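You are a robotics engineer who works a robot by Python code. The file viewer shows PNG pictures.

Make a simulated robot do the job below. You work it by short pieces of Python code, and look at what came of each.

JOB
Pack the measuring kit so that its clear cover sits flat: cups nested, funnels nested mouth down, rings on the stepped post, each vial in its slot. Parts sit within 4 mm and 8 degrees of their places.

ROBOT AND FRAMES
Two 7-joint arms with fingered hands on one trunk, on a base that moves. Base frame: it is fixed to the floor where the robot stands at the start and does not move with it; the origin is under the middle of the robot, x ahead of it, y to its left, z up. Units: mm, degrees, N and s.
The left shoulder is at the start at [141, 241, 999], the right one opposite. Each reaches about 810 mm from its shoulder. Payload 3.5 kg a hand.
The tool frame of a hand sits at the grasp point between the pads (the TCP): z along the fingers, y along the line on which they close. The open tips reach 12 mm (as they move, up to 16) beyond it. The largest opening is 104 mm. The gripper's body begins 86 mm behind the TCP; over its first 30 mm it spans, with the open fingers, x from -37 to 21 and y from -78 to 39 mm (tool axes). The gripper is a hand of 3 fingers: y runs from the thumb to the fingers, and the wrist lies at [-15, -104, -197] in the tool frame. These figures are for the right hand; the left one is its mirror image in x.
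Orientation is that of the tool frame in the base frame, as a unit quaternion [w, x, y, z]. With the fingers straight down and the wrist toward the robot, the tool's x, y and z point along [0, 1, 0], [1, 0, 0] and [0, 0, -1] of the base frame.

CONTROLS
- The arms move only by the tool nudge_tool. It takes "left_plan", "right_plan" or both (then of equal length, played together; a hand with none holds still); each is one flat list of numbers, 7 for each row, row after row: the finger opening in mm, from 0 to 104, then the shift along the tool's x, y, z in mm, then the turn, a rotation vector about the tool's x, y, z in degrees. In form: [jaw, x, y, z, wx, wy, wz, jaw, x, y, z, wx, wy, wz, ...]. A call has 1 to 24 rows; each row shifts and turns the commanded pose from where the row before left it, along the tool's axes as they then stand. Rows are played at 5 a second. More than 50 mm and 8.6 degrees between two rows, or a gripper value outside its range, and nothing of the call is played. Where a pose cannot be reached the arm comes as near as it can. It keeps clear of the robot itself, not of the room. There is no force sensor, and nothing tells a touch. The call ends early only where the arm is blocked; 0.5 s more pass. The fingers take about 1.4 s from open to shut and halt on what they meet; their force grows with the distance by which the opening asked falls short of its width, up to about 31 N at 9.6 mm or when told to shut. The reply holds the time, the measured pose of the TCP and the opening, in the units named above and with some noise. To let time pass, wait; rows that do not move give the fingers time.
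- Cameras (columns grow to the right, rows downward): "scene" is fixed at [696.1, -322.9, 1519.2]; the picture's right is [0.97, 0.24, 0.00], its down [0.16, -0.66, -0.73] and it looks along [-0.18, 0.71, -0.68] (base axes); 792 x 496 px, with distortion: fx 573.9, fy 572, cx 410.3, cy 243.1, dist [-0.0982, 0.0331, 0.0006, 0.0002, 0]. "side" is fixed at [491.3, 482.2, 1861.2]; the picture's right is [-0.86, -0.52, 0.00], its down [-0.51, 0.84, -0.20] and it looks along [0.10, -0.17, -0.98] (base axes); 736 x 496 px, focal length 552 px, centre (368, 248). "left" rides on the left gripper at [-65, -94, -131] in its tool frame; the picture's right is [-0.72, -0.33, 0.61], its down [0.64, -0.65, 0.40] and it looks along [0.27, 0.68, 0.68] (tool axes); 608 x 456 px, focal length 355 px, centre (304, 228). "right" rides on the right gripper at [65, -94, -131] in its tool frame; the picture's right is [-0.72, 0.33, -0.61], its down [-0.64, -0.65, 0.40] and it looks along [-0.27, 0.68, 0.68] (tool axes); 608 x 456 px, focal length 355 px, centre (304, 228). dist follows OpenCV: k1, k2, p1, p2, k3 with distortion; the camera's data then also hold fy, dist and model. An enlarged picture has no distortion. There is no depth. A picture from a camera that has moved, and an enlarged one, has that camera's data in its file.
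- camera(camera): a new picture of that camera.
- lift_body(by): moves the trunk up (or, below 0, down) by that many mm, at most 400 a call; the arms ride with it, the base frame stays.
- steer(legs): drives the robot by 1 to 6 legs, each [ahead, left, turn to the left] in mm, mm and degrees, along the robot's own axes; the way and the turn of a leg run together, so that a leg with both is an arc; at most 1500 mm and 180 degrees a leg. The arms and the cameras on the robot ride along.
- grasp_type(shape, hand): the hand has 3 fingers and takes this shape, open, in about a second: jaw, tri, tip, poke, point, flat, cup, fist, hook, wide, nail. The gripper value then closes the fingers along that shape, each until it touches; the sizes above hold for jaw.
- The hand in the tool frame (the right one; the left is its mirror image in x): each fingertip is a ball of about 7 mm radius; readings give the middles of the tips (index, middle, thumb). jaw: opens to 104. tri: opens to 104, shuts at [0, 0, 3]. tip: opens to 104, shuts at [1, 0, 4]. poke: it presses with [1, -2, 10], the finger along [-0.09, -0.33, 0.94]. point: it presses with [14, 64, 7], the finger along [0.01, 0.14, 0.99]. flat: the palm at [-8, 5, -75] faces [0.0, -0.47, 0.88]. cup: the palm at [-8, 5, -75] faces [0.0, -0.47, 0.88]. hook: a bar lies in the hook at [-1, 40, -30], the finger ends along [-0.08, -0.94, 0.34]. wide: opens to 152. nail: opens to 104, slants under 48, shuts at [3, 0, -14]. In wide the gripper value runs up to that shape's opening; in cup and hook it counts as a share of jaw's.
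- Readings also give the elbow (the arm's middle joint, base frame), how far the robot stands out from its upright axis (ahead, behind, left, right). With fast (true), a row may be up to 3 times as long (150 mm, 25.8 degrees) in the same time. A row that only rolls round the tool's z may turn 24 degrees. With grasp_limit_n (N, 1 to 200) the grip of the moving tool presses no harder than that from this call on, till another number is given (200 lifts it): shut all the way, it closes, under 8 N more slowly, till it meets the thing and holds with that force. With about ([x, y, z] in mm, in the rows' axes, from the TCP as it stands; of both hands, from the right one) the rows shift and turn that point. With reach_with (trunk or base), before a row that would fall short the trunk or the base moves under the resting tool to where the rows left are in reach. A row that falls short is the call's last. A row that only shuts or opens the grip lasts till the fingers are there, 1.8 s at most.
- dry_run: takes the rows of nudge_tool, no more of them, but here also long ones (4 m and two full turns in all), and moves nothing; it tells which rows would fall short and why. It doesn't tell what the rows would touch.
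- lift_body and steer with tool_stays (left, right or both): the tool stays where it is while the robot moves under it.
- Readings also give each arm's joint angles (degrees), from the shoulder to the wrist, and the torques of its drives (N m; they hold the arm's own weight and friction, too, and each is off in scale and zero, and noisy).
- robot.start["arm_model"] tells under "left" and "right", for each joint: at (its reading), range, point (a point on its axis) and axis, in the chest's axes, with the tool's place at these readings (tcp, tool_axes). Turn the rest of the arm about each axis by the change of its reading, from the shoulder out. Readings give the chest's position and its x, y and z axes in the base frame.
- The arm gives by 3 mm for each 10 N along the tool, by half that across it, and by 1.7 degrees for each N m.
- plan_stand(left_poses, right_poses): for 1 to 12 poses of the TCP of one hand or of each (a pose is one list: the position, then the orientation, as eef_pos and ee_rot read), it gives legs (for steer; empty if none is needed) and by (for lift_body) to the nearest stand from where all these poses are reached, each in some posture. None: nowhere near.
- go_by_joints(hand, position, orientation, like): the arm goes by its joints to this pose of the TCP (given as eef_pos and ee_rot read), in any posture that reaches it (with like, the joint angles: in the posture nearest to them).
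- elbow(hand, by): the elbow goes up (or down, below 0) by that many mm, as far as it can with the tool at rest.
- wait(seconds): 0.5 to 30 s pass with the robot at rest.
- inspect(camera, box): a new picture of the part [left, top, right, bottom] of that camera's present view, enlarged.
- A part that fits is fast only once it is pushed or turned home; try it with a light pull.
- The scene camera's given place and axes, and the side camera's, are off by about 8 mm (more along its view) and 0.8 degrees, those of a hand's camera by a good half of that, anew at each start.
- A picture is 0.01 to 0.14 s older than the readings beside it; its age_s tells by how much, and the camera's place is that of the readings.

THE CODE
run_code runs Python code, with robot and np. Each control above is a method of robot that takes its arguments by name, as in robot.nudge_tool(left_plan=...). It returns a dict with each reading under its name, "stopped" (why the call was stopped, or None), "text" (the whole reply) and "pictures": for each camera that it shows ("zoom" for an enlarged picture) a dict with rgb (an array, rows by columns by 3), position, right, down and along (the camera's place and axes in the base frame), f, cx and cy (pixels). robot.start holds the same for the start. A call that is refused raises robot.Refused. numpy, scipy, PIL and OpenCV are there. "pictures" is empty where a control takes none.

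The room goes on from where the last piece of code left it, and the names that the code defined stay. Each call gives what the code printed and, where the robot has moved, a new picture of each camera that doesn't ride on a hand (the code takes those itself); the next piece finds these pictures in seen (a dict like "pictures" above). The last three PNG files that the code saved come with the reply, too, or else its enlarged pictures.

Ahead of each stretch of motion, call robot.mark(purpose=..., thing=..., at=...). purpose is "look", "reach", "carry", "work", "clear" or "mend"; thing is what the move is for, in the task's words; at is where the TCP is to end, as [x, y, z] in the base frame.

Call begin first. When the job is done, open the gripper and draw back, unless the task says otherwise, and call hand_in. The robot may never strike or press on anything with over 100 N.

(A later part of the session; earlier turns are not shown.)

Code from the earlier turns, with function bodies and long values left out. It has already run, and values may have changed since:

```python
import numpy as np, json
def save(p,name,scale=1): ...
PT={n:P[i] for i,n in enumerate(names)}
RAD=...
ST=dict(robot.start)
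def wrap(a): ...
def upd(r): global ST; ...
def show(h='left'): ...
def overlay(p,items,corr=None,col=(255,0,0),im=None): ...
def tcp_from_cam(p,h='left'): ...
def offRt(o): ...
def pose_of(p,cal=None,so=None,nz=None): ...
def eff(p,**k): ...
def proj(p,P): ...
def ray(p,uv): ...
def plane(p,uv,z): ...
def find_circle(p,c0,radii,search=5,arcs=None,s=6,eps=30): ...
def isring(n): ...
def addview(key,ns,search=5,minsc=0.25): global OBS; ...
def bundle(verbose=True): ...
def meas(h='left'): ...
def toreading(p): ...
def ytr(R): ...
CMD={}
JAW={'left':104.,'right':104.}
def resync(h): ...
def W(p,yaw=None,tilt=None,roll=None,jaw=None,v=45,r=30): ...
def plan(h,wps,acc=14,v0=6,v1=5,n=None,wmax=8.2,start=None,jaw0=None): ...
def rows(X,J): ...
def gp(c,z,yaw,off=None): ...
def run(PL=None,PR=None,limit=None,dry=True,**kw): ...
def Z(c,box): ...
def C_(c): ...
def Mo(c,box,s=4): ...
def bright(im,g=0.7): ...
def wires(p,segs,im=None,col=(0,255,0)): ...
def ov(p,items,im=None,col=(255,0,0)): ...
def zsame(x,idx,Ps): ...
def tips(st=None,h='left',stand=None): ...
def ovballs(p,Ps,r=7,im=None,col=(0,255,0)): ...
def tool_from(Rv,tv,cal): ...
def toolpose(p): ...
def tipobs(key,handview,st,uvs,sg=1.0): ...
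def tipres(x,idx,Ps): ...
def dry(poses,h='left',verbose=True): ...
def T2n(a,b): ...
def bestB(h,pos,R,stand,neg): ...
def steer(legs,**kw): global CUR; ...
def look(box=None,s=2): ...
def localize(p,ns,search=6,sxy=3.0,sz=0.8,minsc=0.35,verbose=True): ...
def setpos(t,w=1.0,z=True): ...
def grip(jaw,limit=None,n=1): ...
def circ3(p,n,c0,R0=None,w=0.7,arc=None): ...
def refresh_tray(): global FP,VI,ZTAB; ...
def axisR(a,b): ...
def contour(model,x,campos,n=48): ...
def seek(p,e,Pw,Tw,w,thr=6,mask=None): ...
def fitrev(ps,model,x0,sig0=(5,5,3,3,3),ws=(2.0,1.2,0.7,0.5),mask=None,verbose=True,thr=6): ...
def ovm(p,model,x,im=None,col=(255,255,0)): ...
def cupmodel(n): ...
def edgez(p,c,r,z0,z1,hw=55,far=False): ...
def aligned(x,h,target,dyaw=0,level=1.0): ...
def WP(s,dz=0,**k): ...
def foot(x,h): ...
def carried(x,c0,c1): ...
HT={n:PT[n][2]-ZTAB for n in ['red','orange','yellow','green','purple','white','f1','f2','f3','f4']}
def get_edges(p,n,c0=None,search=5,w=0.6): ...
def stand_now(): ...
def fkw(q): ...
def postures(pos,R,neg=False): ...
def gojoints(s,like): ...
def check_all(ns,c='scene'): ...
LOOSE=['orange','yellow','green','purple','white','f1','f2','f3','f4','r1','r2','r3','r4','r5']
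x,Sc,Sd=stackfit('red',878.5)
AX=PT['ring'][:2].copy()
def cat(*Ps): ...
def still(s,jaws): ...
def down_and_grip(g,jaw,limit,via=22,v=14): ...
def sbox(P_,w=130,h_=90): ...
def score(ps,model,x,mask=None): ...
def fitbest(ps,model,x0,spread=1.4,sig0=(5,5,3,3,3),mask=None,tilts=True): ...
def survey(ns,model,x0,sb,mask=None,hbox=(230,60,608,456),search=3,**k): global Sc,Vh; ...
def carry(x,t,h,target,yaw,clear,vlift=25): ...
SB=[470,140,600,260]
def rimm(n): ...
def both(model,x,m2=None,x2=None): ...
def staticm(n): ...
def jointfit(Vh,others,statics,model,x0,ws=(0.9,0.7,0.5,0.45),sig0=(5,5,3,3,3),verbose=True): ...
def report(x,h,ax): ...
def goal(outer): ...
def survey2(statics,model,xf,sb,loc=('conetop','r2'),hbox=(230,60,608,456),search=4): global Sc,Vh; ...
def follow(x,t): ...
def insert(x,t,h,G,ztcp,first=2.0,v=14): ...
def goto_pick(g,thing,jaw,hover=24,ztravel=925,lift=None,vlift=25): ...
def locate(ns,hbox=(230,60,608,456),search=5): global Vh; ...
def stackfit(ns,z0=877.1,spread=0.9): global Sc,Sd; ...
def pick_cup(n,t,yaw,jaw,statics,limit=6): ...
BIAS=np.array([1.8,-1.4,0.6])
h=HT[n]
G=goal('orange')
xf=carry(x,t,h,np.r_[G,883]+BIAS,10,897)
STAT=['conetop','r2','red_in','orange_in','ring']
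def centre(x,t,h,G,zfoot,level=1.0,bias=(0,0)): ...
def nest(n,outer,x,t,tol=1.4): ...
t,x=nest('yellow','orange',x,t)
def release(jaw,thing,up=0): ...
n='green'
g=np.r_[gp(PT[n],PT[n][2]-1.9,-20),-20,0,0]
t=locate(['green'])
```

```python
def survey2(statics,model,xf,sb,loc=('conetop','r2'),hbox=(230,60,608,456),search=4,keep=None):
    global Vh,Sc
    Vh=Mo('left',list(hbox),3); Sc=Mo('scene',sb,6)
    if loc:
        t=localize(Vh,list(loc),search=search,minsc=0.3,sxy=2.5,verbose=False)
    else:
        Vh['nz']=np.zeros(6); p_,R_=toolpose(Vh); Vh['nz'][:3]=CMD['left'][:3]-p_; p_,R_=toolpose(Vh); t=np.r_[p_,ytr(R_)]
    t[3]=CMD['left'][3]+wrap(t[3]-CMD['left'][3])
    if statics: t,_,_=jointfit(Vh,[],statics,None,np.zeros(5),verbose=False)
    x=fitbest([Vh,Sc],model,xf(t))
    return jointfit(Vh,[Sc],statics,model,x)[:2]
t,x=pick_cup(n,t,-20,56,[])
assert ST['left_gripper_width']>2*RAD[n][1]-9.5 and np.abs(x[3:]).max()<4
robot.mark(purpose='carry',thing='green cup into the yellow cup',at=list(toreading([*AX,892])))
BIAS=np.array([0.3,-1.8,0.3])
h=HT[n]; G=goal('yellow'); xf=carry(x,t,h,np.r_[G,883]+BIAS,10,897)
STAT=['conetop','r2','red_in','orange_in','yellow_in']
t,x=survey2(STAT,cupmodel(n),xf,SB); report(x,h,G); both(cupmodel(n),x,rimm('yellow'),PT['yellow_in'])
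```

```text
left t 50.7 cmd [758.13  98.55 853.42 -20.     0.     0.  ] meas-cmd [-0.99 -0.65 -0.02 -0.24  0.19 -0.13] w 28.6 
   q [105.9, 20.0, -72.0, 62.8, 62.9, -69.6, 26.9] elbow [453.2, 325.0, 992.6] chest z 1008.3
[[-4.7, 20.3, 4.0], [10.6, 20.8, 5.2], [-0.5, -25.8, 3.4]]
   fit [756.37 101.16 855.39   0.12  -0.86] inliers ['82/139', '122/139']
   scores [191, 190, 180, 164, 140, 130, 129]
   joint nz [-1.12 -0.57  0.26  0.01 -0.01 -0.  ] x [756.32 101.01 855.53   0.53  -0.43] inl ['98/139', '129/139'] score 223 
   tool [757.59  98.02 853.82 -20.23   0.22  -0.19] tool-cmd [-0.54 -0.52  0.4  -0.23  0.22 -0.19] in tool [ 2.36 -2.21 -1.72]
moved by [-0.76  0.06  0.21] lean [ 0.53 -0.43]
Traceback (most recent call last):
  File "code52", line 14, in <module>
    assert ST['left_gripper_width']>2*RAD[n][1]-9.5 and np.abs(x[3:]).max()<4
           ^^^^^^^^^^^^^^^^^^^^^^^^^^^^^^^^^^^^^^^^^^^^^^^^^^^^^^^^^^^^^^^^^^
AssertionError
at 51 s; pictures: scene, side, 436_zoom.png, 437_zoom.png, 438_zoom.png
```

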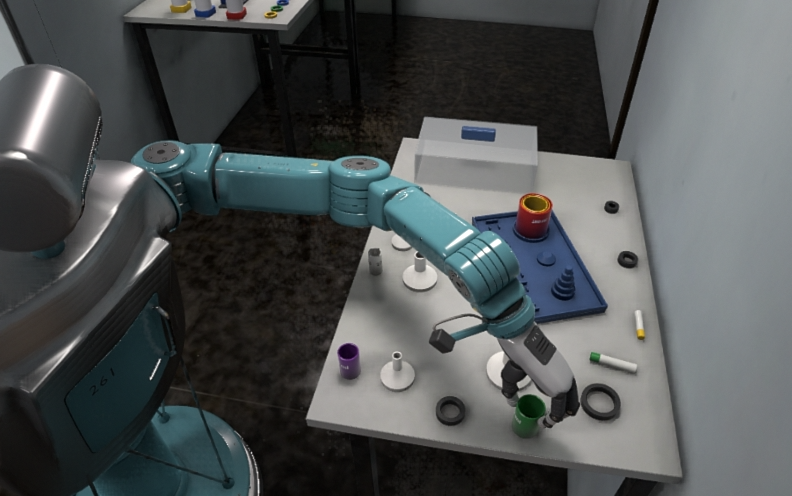

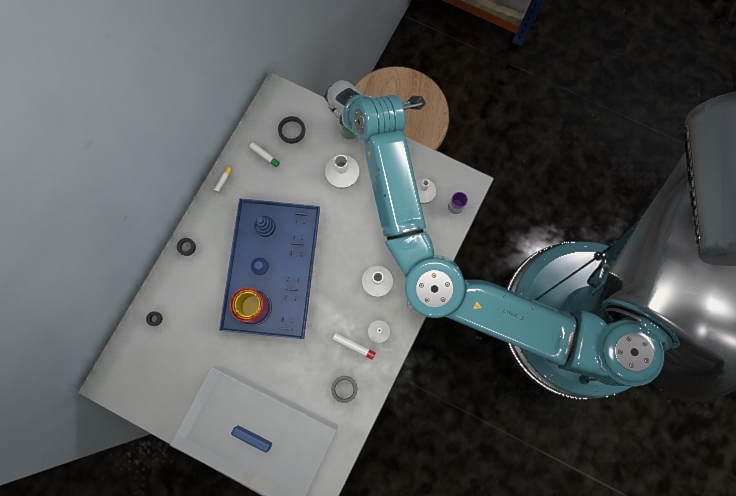

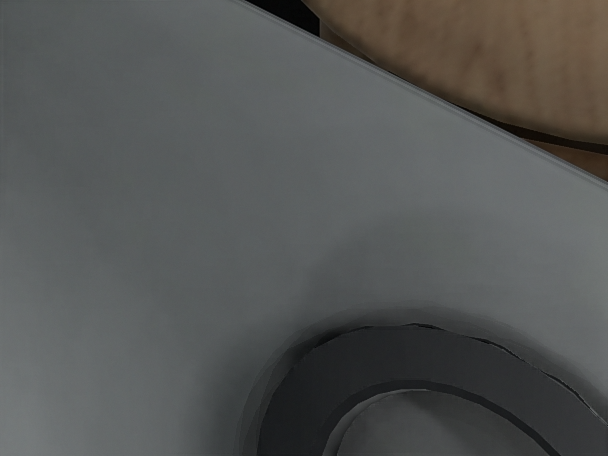

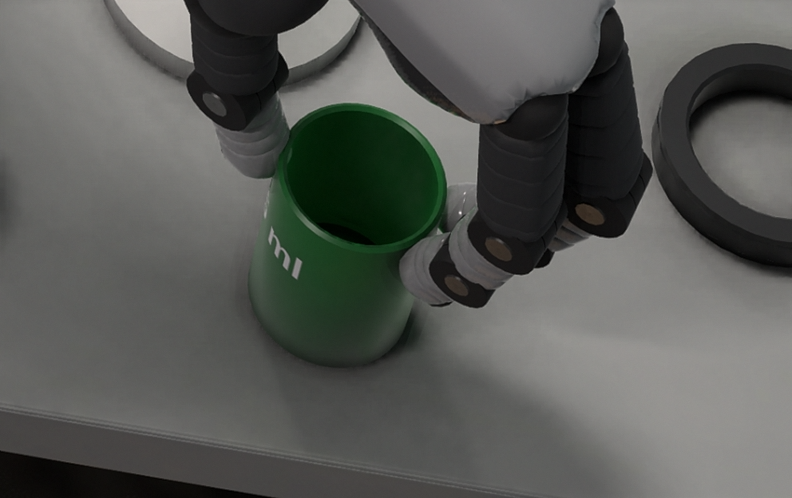

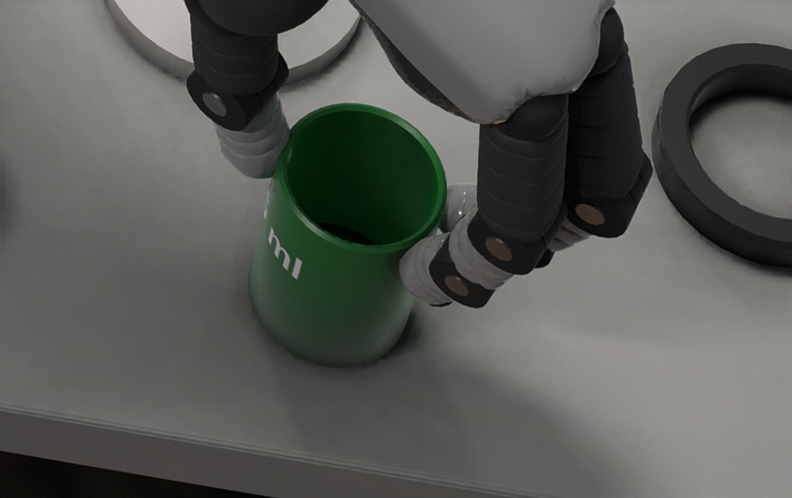

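```python
robot.mark(purpose='carry',thing='green cup into the yellow cup',at=list(toreading([*AX,892])))
BIAS=np.array([0.3,-1.8,0.3])
h=HT[n]; G=goal('yellow'); xf=carry(x,t,h,np.r_[G,883]+BIAS,10,897)
STAT=['conetop','r2','red_in','orange_in','yellow_in']
t,x=survey2(STAT,cupmodel(n),xf,SB); report(x,h,G); both(cupmodel(n),x,rimm('yellow'),PT['yellow_in'])
```

```text
left t 54.2 cmd [725.26 502.54 935.12  10.     0.64  -0.22] meas-cmd [ 0.18  3.22 -0.72 -0.15  0.02  0.33] w 29.4 
   q [111.3, 57.1, -63.1, 60.2, 66.5, -78.2, 13.9] elbow [362.2, 496.2, 1021.4] chest z 1008.0
   fit [722.92 505.58 936.39  -0.56   1.53] inliers ['103/139', '127/139']
   scores [220, 220, 219, 159, 156, 139, 122]
   joint nz [-0.81 -0.71 -0.21  0.05 -0.18  0.07] x [722.93 505.57 936.42  -0.54   1.53] inl ['47/48', '38/38', '73/96', '70/96', '63/96', '101/139', '127/139'] score 497 
   tool [725.59 503.16 934.54   9.88   0.73   0.05] tool-cmd [ 0.32  0.62 -0.58 -0.12  0.08  0.27] in tool [ 2.83 -2.18 -1.91]
foot z 882.95 foot off [ 1.08 -2.16] top off [ 0.57 -0.73] lean [-0.54  1.53]
at 54 s; pictures: scene, side, a.png, b.png
```

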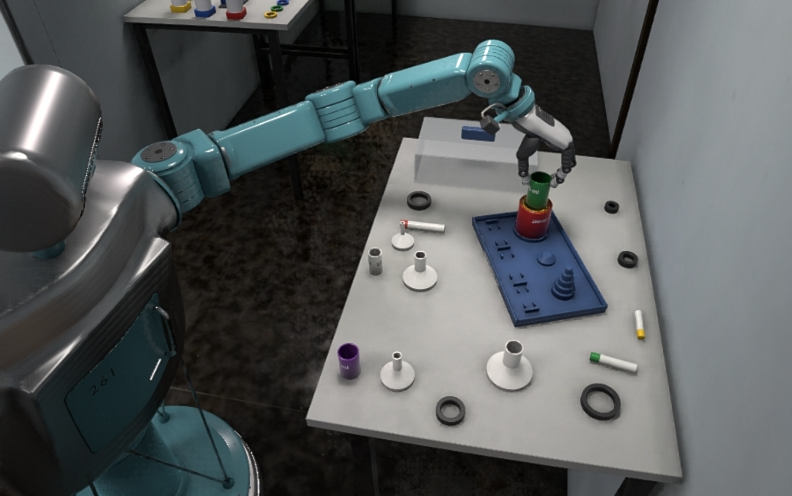

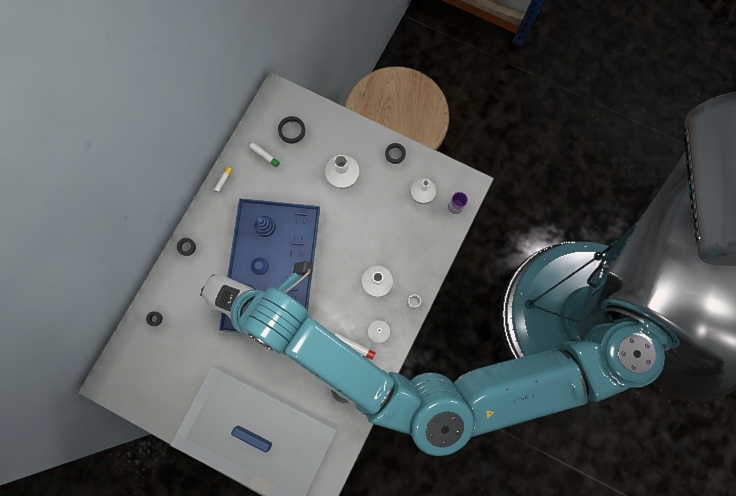

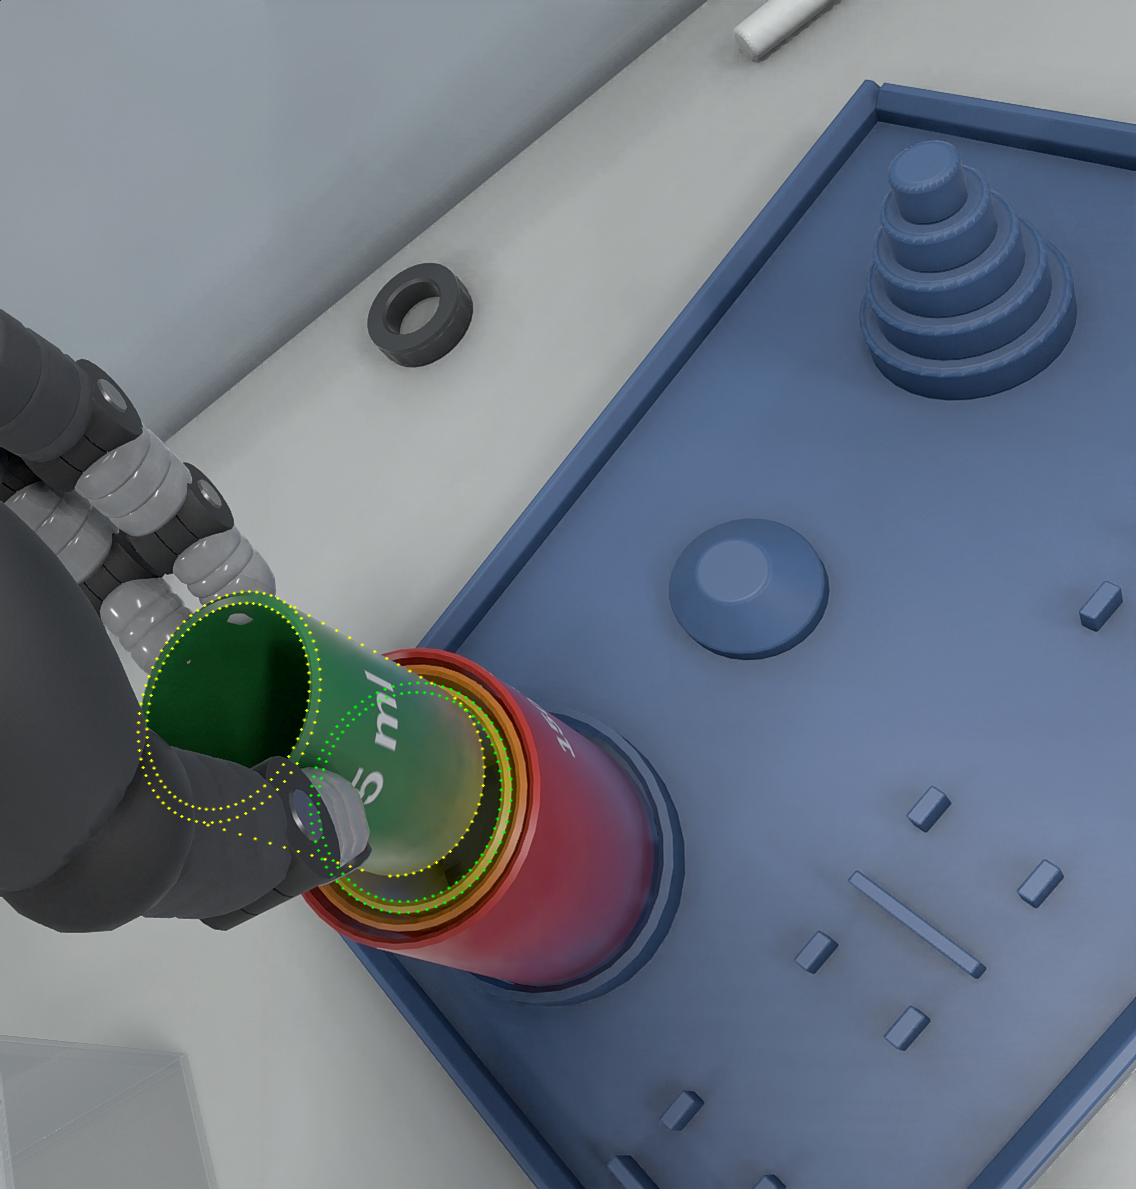

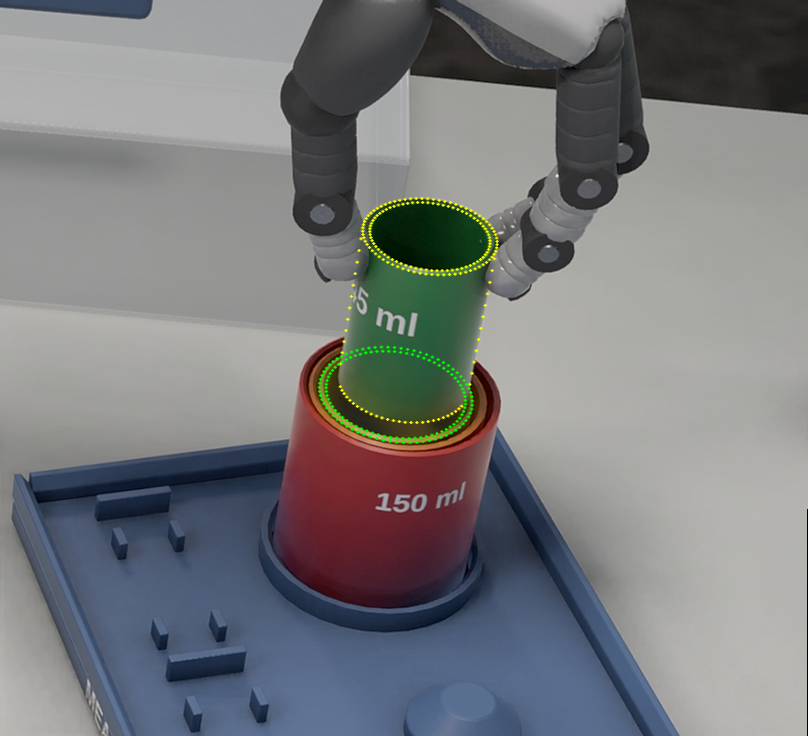

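```python
def nest(n,outer,x,t,tol=1.4,ztcp=891.8):
    h=HT[n]; G=goal(outer)
    if np.linalg.norm(foot(x,h)[:2]-G)>0.9 or np.abs(x[3:]).max()>0.6:
        centre(x,t,h,G,879.6,bias=(0,0.3)); t,x=survey2(STAT,cupmodel(n),follow(x,t),SB); report(x,h,G)
    assert np.linalg.norm(foot(x,h)[:2]-G)<tol
    insert(x,t,h,G,ztcp,first=min(2.0,max(0.8,foot(x,h)[2]-878.3)))
    t,x=survey2(STAT,cupmodel(n)[:2],follow(x,t),SB); print('top off',x[:2]-G,'z',x[2],'lean',x[3:]); return t,x
t,x=nest('green','yellow',x,t); both(cupmodel(n)[:2],x,rimm('yellow'),PT['yellow_in'])
```

```text
left t 54.8 cmd [725.   504.25 931.12   9.98   0.37   1.38] meas-cmd [ 1.94 -0.28 -1.42 -0.13  0.16  0.12] w 29.6 
   q [111.0, 57.1, -63.6, 60.9, 65.5, -78.2, 14.2] elbow [361.1, 492.4, 1020.5] chest z 1008.0
   fit [722.51 506.11 933.48   0.15  -1.17] inliers ['103/139', '128/139']
   scores [216, 216, 183, 169, 159, 149, 129]
   joint nz [-0.49 -1.41  1.26 -0.01 -0.13  0.11] x [722.54 506.1  933.52   0.19  -1.18] inl ['48/48', '38/38', '73/96', '69/96', '70/96', '106/139', '128/139'] score 503 
   tool [725.5  503.8  931.43   9.87   0.62   1.25] tool-cmd [ 0.5  -0.45  0.31 -0.1   0.24 -0.13] in tool [ 2.82 -2.5  -2.05]
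foot z 880.04 foot off [0.01 0.89] top off [ 0.18 -0.21] lean [ 0.19 -1.18]
[931.4 929.3 925.1 918.2 906.6 896.4 891.8]
left t 56.4 cmd [725.49 502.91 891.8    9.98   0.37   1.38] meas-cmd [-0.15  0.26 -1.8  -0.05  0.16  0.12] w 28.4 
   q [106.9, 59.9, -66.6, 65.2, 66.9, -72.9, 17.6] elbow [347.7, 505.1, 1005.3] chest z 1007.5
   fit [722.08 503.74 893.68   0.45  -1.76] inliers ['69/96', '94/96']
   scores [154, 153, 153, 106, 95, 94, 89]
   joint nz [-0.67 -0.37  0.55  0.01 -0.04  0.08] x [722.1  503.81 893.65   0.36  -1.75] inl ['48/48', '38/38', '49/96', '39/96', '50/96', '68/96', '94/96'] score 355 
   tool [724.83 502.11 891.68   9.89   0.66   1.39] tool-cmd [-0.66 -0.8  -0.12 -0.09  0.29  0.02] in tool [ 2.19 -2.38 -1.95]
top off [-0.26 -2.49] z 893.6541540294271 lean [ 0.36 -1.75]
at 56 s; pictures: scene, side, a.png, b.png
```

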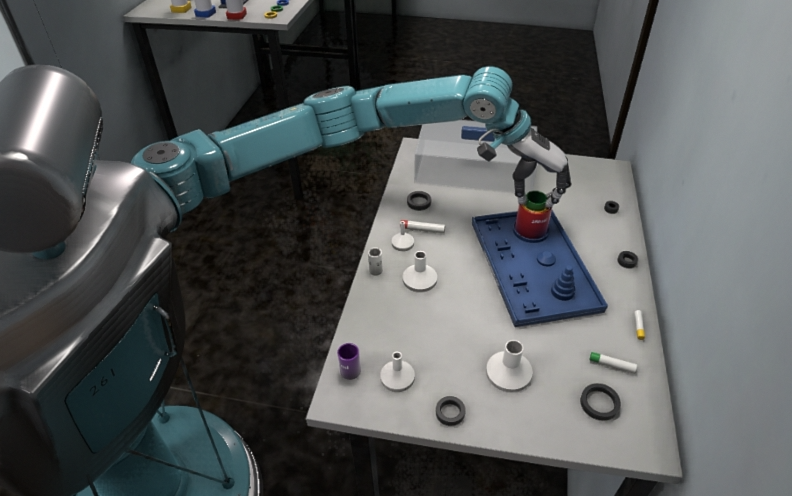

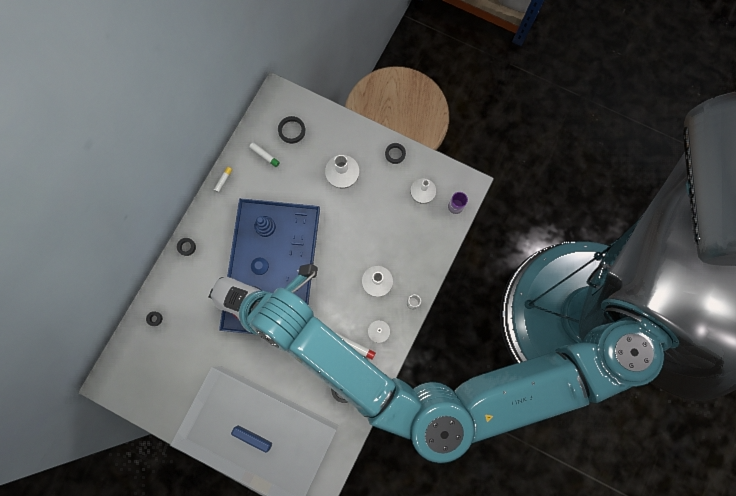

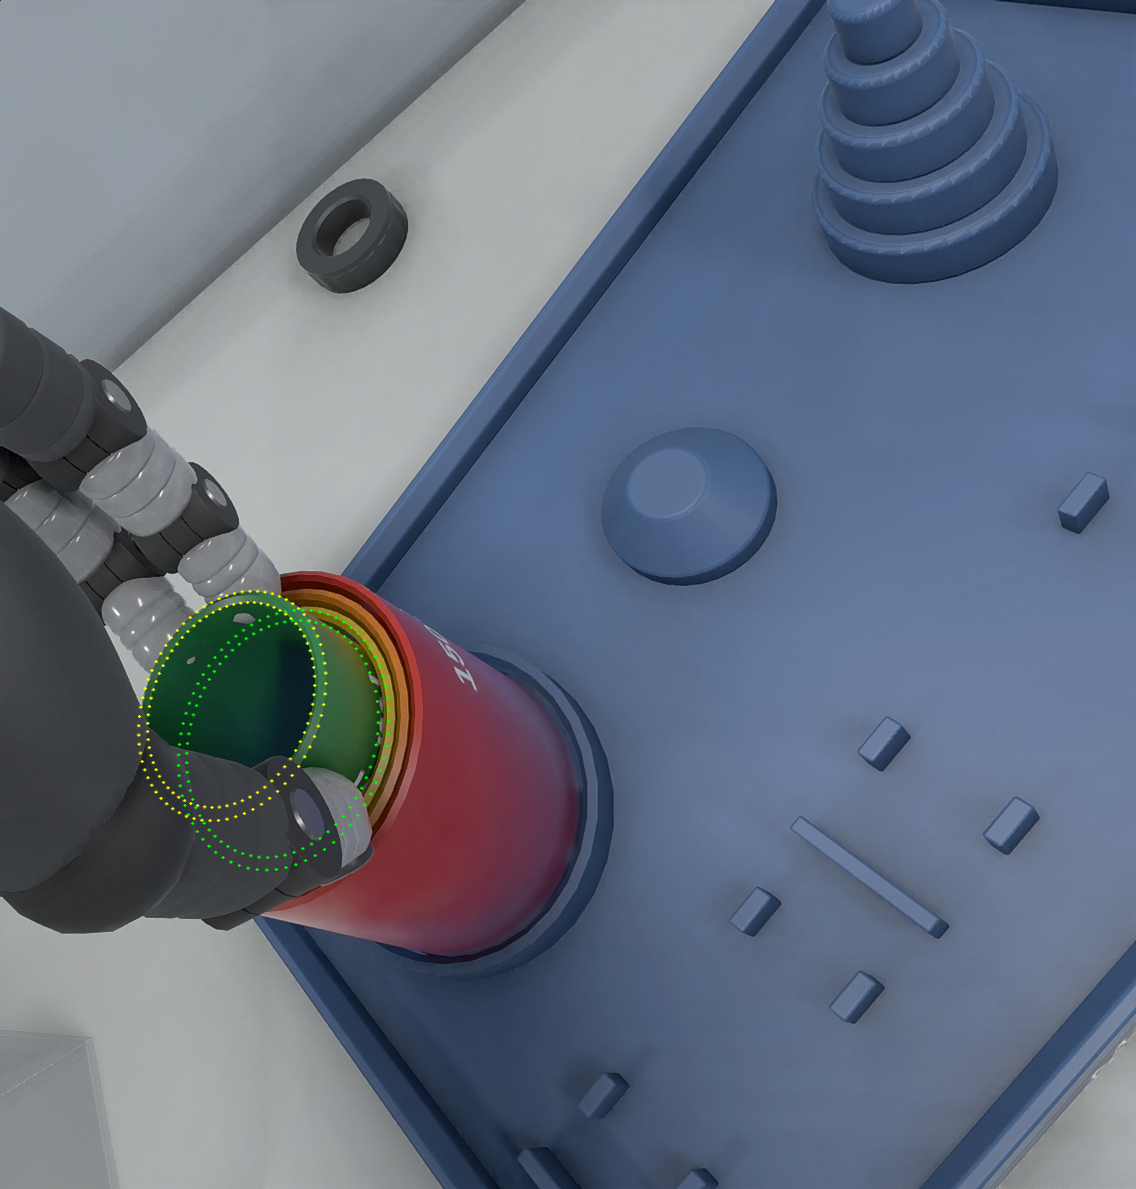

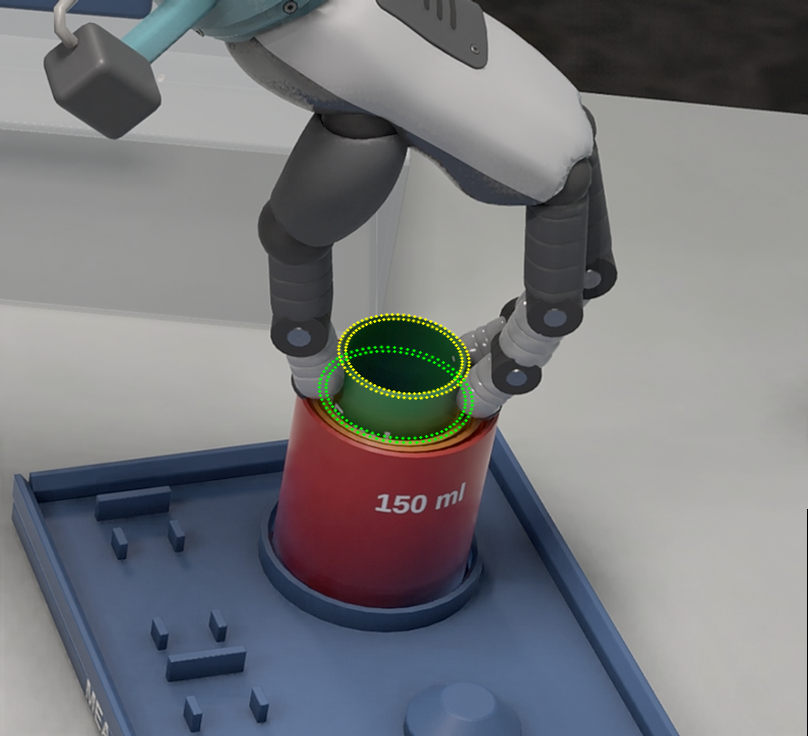

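```python
def release(jaw,thing,shift=None):
    c=CMD['left']; s=c.copy()
    if shift is not None: s[:3]+=shift
    robot.mark(purpose='clear',thing=thing,at=list(toreading(s[:3])))
    if shift is None: return grip(jaw)
    return run((np.array([c,s,s,s]),[JAW['left'],JAW['left'],jaw]),dry=False)
release(48,'green cup',[0.3,1.8,0])
n='purple'; GO=np.array([2.4,-2.0,0]); g=np.r_[gp(PT[n],PT[n][2]-1.9,-80),-80,0,0]
goto_pick(g,'purple cup',48)
LOOSE.remove('green'); check_all(LOOSE)
t=locate(['purple']); save(ov(Vh,[(PT[k],RAD[k][1]) for k in LOOSE]),'a.png',0.8)
stackfit(['red','orange','yellow','green'],879.4)
```

```text
left t 58.1 cmd [725.79 504.71 891.8    9.98   0.37   1.38] meas-cmd [ 0.95  0.65 -0.9  -0.13  0.16  0.12] w 46.6 
   q [107.0, 59.7, -66.5, 64.6, 67.0, -72.8, 17.2] elbow [352.2, 501.0, 1003.7] chest z 1007.5
left t 61.7 cmd [488.05 128.3  873.46 -80.     0.     0.  ] meas-cmd [-0.44  0.09 -0.16 -0.03  0.13  0.22] w 46.7 
   q [99.2, 51.8, -62.9, 121.1, 98.2, -72.5, -6.5] elbow [381.2, 474.4, 976.1] chest z 1006.4
purple:0.2(0.20) white:0.2(0.27) f1:0.2(0.89) f2:0.2(0.93) f3:0.2(0.91) f4:0.0(0.94) r1:0.2(0.75) r2:0.2(0.70) r3:0.2(0.85) r4:0.3(0.70) r5:0.0(0.85)
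   purple [-0.8  1.2] 0.48
   nz [ 0.73 -1.04  0.12 -0.    0.   -0.  ] cost 2.0 tool [487.71 126.09 873.62 -80.04   0.22   0.2 ] tool-cmd [-0.34 -2.21  0.16 -0.04  0.22  0.2 ]
   fit [722.88 506.95 877.17  -0.04  -0.02] inliers ['96/96', '96/96']
   scores [185, 185, 185, 185, 185, 185, 138]
red off axis [-0.35  0.4 ] rim z 877.17 [-0.04 -0.02]
   fit [722.32 506.12 877.19  -0.09  -0.03] inliers ['96/96', '96/96']
   scores [182, 182, 182, 181, 181, 160, 151]
orange off axis [-0.91 -0.43] rim z 877.19 [-0.09 -0.03]
   fit [721.5  505.55 877.19   0.02  -0.03] inliers ['96/96', '96/96']
   scores [183, 183, 183, 182, 157, 140, 128]
yellow off axis [-1.72 -0.99] rim z 877.19 [ 0.02 -0.03]
   fit [721.14 505.05 877.17  -0.09  -0.06] inliers ['96/96', '96/96']
   scores [184, 184, 184, 184, 151, 115, 115]
green off axis [-2.08 -1.49] rim z 877.17 [-0.09 -0.06]
at 62 s; pictures: scene, side, a.png, c.png
```

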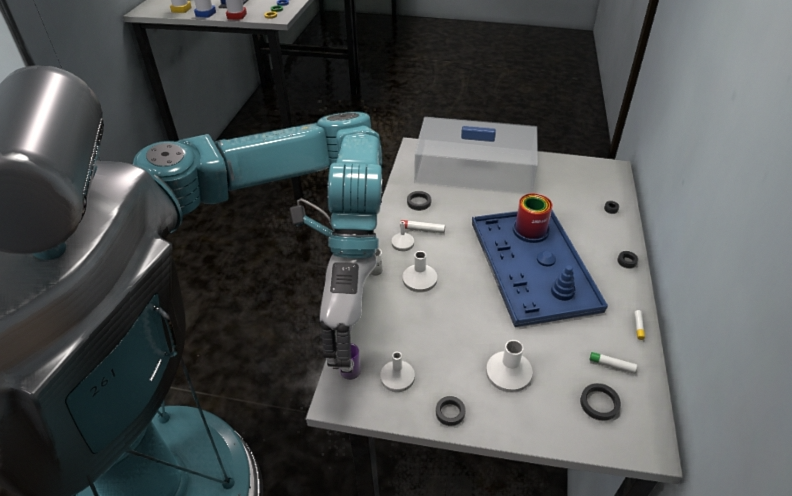

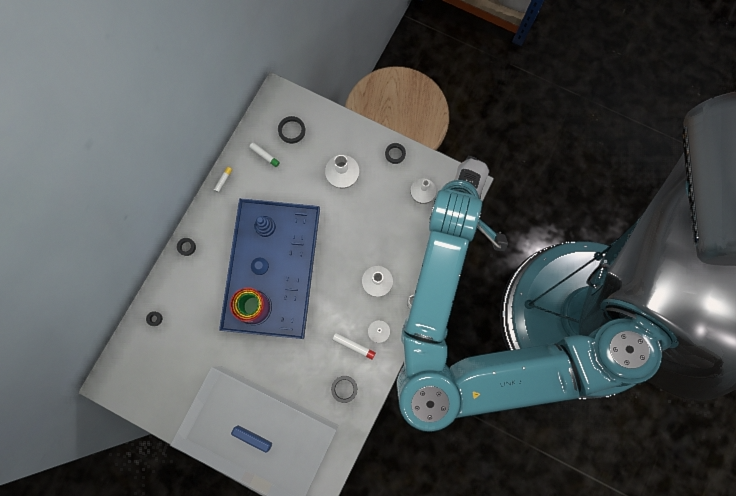

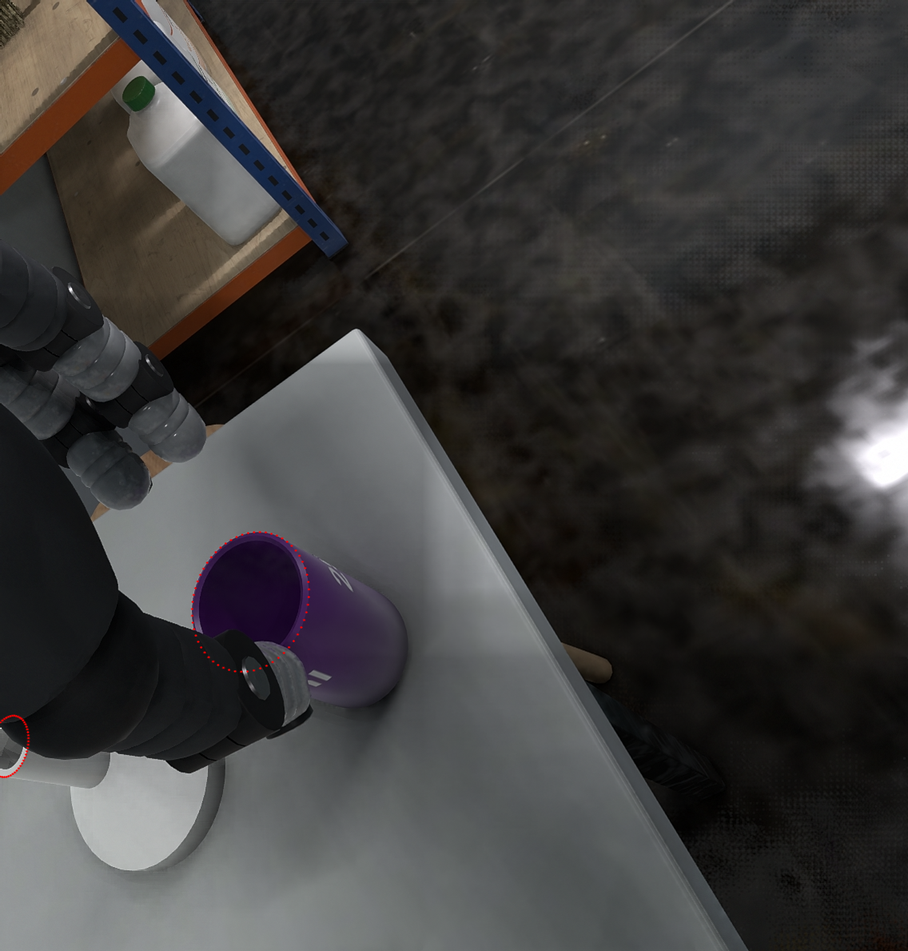

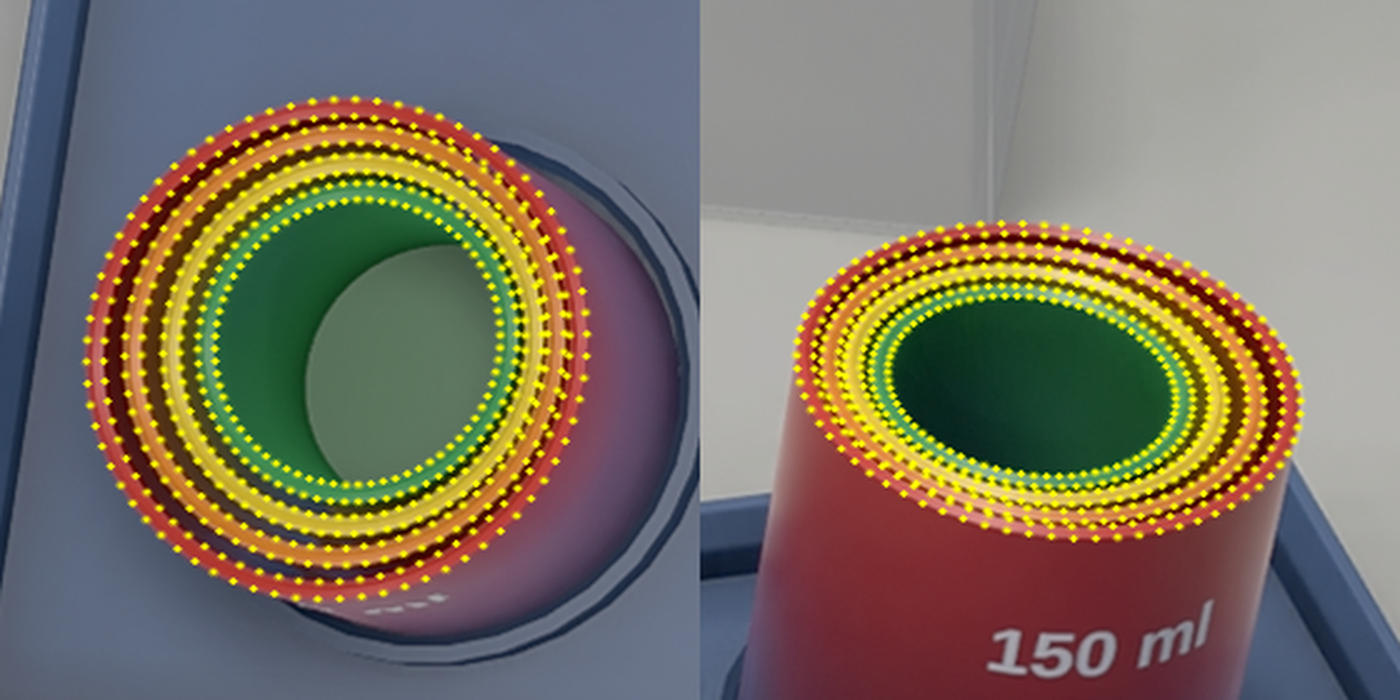

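```python
t,x=pick_cup(n,t,-80,48,[])
assert ST['left_gripper_width']>15 and np.abs(x[3:]).max()<4
robot.mark(purpose='carry',thing='purple cup into the green cup',at=list(toreading([*AX,892])))
BIAS=np.array([1.0,-1.5,0.3])
h=HT[n]; G=goal('green'); xf=carry(x,t,h,np.r_[G,883]+BIAS,10,897)
STAT=['conetop','r2','red_in','orange_in','yellow_in','green_in']
t,x=survey2(STAT,cupmodel(n),xf,SB); report(x,h,G); both(cupmodel(n),x,rimm('green'),PT['green_in'])
```

```text
left t 64.2 cmd [488.05 128.3  849.46 -80.     0.     0.  ] meas-cmd [-0.03  1.79 -0.66 -0.03  0.13  0.22] w 24.9 
   q [95.9, 53.0, -64.0, 122.0, 95.6, -70.2, -8.0] elbow [376.9, 477.8, 966.4] chest z 1006.4
[[-6.1, 17.2, 3.2], [11.6, 17.8, 3.6], [0.1, -24.2, 3.2]]
   fit [489.45 131.26 851.47  -0.09   0.12] inliers ['109/139', '83/139']
   scores [174, 162, 161, 154, 144, 138, 135]
   joint nz [ 0.27 -0.82  0.88 -0.04  0.06  0.  ] x [489.86 131.28 851.8   -0.21   0.37] inl ['107/139', '101/139'] score 183 
   tool [488.66 128.11 849.49 -79.94   0.2    0.24] tool-cmd [ 0.62 -0.19  0.03  0.06  0.2   0.24] in tool [ 1.75 -2.91 -2.31]
moved by [-0.2   0.6   0.44] lean [-0.21  0.37]
left t 68.0 cmd [725.67 502.61 930.51  10.    -0.4   -0.14] meas-cmd [ 0.58  4.46 -0.91 -0.06 -0.34 -0.04] w 23.6 
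   q [110.9, 56.3, -62.8, 58.2, 66.7, -78.7, 12.8] elbow [363.5, 491.2, 1020.5] chest z 1009.6
   fit [722.59 507.67 931.73   0.88  -1.66] inliers ['108/139', '130/139']
   scores [226, 225, 183, 154, 124, 119, 117]
   joint nz [-1.82 -0.14  0.14 -0.09 -0.06 -0.12] x [722.59 507.67 931.73   0.89  -1.66] inl ['48/48', '38/38', '80/96', '77/96', '76/96', '79/96', '108/139', '130/139'] score 603 
   tool [724.53 506.02 929.56   9.77  -0.56  -0.15] tool-cmd [-1.14  3.41 -0.94 -0.23 -0.15 -0.  ] in tool [ 1.95 -1.64 -2.16]
foot z 882.23 foot off [0.31 3.79] top off [1.08 2.35] lean [ 0.89 -1.66]
at 68 s; pictures: scene, side, a.png, b.png
```

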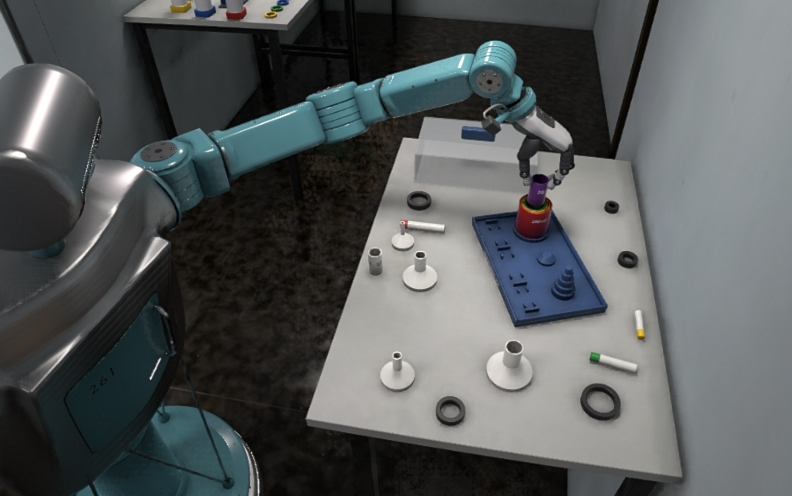

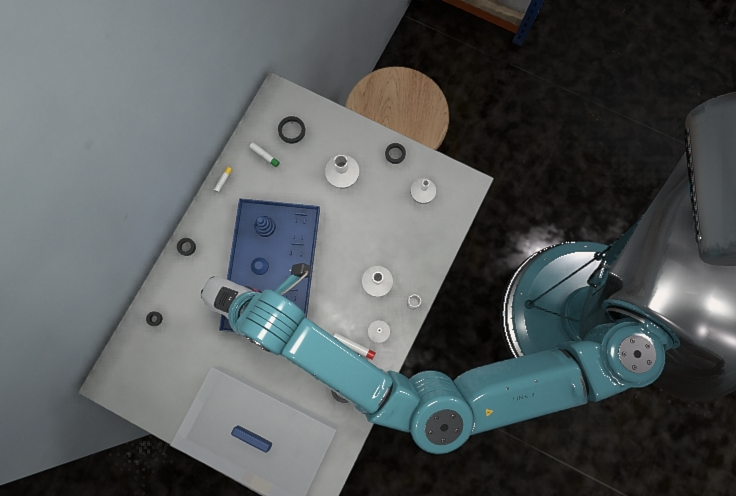

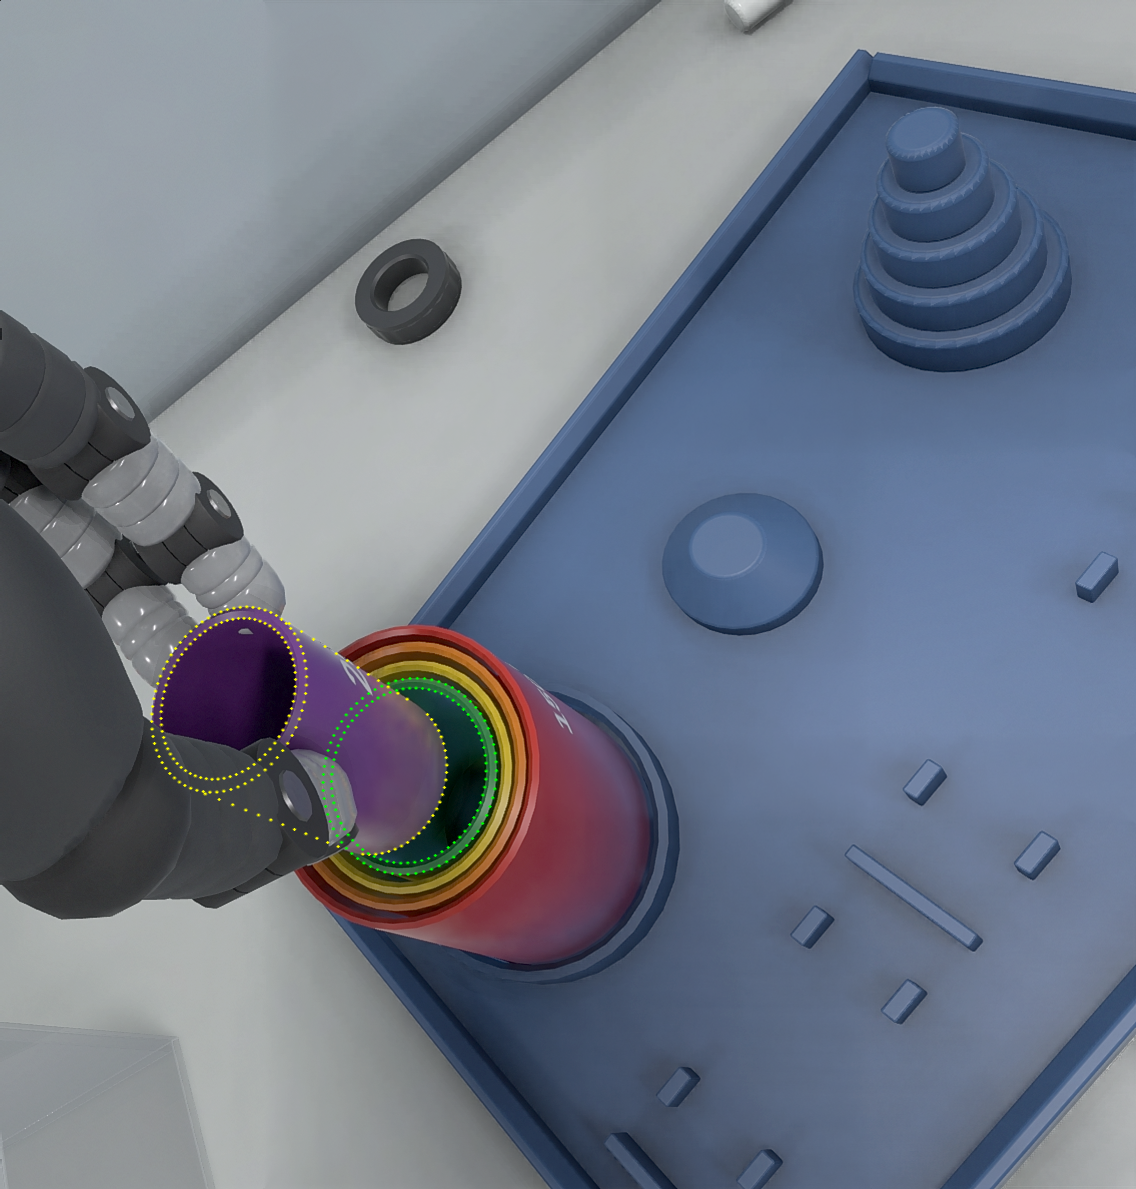

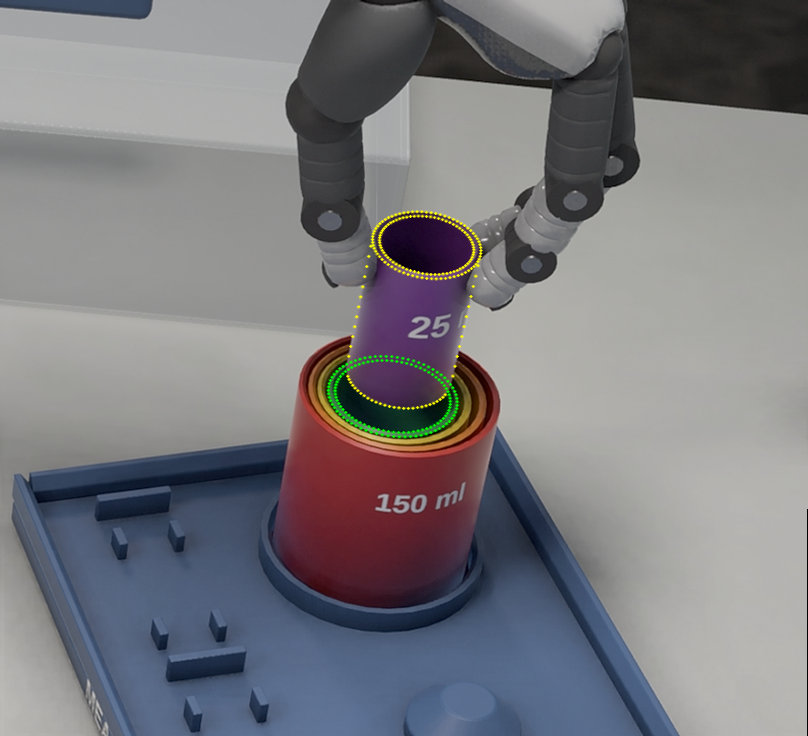

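```python
def insert(x,t,h,G,ztcp,first=2.0,v=14,endshift=(0,0)):
    CMD['left'][:3]=t[:3]; f=foot(x,h); g=aligned(x,h,[*G,f[2]],level=0); e=g.copy(); e[2]=ztcp; e[:2]+=endshift
    PL=plan('left',[WP(g,-first,v=2.5,r=0.8),WP(g,-first-6,v=5,r=1),WP(e,v=v)],v0=1.5,v1=3,acc=8); return run(PL)
def nest(n,outer,x,t,tol=1.3,ztcp=891.8):
    h=HT[n]; G=goal(outer)
    if np.linalg.norm(foot(x,h)[:2]-G)>0.9 or np.abs(x[3:]).max()>0.6:
        centre(x,t,h,G,879.8,level=0.7,bias=(0,0.3)); t,x=survey2(STAT,cupmodel(n),follow(x,t),SB); report(x,h,G)
    assert np.linalg.norm(foot(x,h)[:2]-G)<tol
    mid=(x[:2]+foot(x,h)[:2])/2-foot(x,h)[:2]
    insert(x,t,h,G,ztcp,first=min(2.0,max(0.8,foot(x,h)[2]-878.3)),endshift=AX-G-mid+[0.5,0.4])
    t,x=survey2(STAT[:4],cupmodel(n)[:2],follow(x,t),SB); print('top off axis',x[:2]-AX,'z',x[2],'lean',x[3:]); return t,x
t,x=nest('purple','green',x,t); both(cupmodel(n)[:2],x,rimm('green'),PT['green_in'])
```

```text
left t 68.9 cmd [723.7  503.49 927.21   9.99   0.01  -1.4 ] meas-cmd [ 1.34 -0.22  1.19 -0.05  0.01 -0.23] w 23.6 
   q [112.8, 58.0, -66.6, 60.3, 69.9, -76.9, 14.7] elbow [356.9, 497.4, 1015.1] chest z 1007.0
   fit [722.66 504.03 929.55   0.08   0.29] inliers ['106/139', '130/139']
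   scores [224, 224, 224, 196, 188, 151, 139]
   joint nz [ 1.24 -0.34 -0.76  0.04 -0.09  0.  ] x [722.67 504.02 929.57   0.1    0.3 ] inl ['48/48', '38/38', '70/96', '73/96', '68/96', '67/96', '105/139', '130/139'] score 570 
   tool [724.93 502.34 927.38   9.99   0.05  -1.58] tool-cmd [ 1.24 -1.15  0.17  0.    0.05 -0.18] in tool [ 1.99 -1.94 -2.25]
foot z 880.05 foot off [ 1.07 -1.55] top off [ 1.16 -1.29] lean [0.1 0.3]
Traceback (most recent call last):
  File "code57", line 13, in <module>
    t,x=nest('purple','green',x,t); both(cupmodel(n)[:2],x,rimm('green'),PT['green_in'])
        ~~~~^^^^^^^^^^^^^^^^^^^^^^
  File "code57", line 9, in nest
    assert np.linalg.norm(foot(x,h)[:2]-G)<tol
           ^^^^^^^^^^^^^^^^^^^^^^^^^^^^^^^^^^^
AssertionError
at 69 s; pictures: scene, side, 551_zoom.png, 552_zoom.png, 553_zoom.png
```

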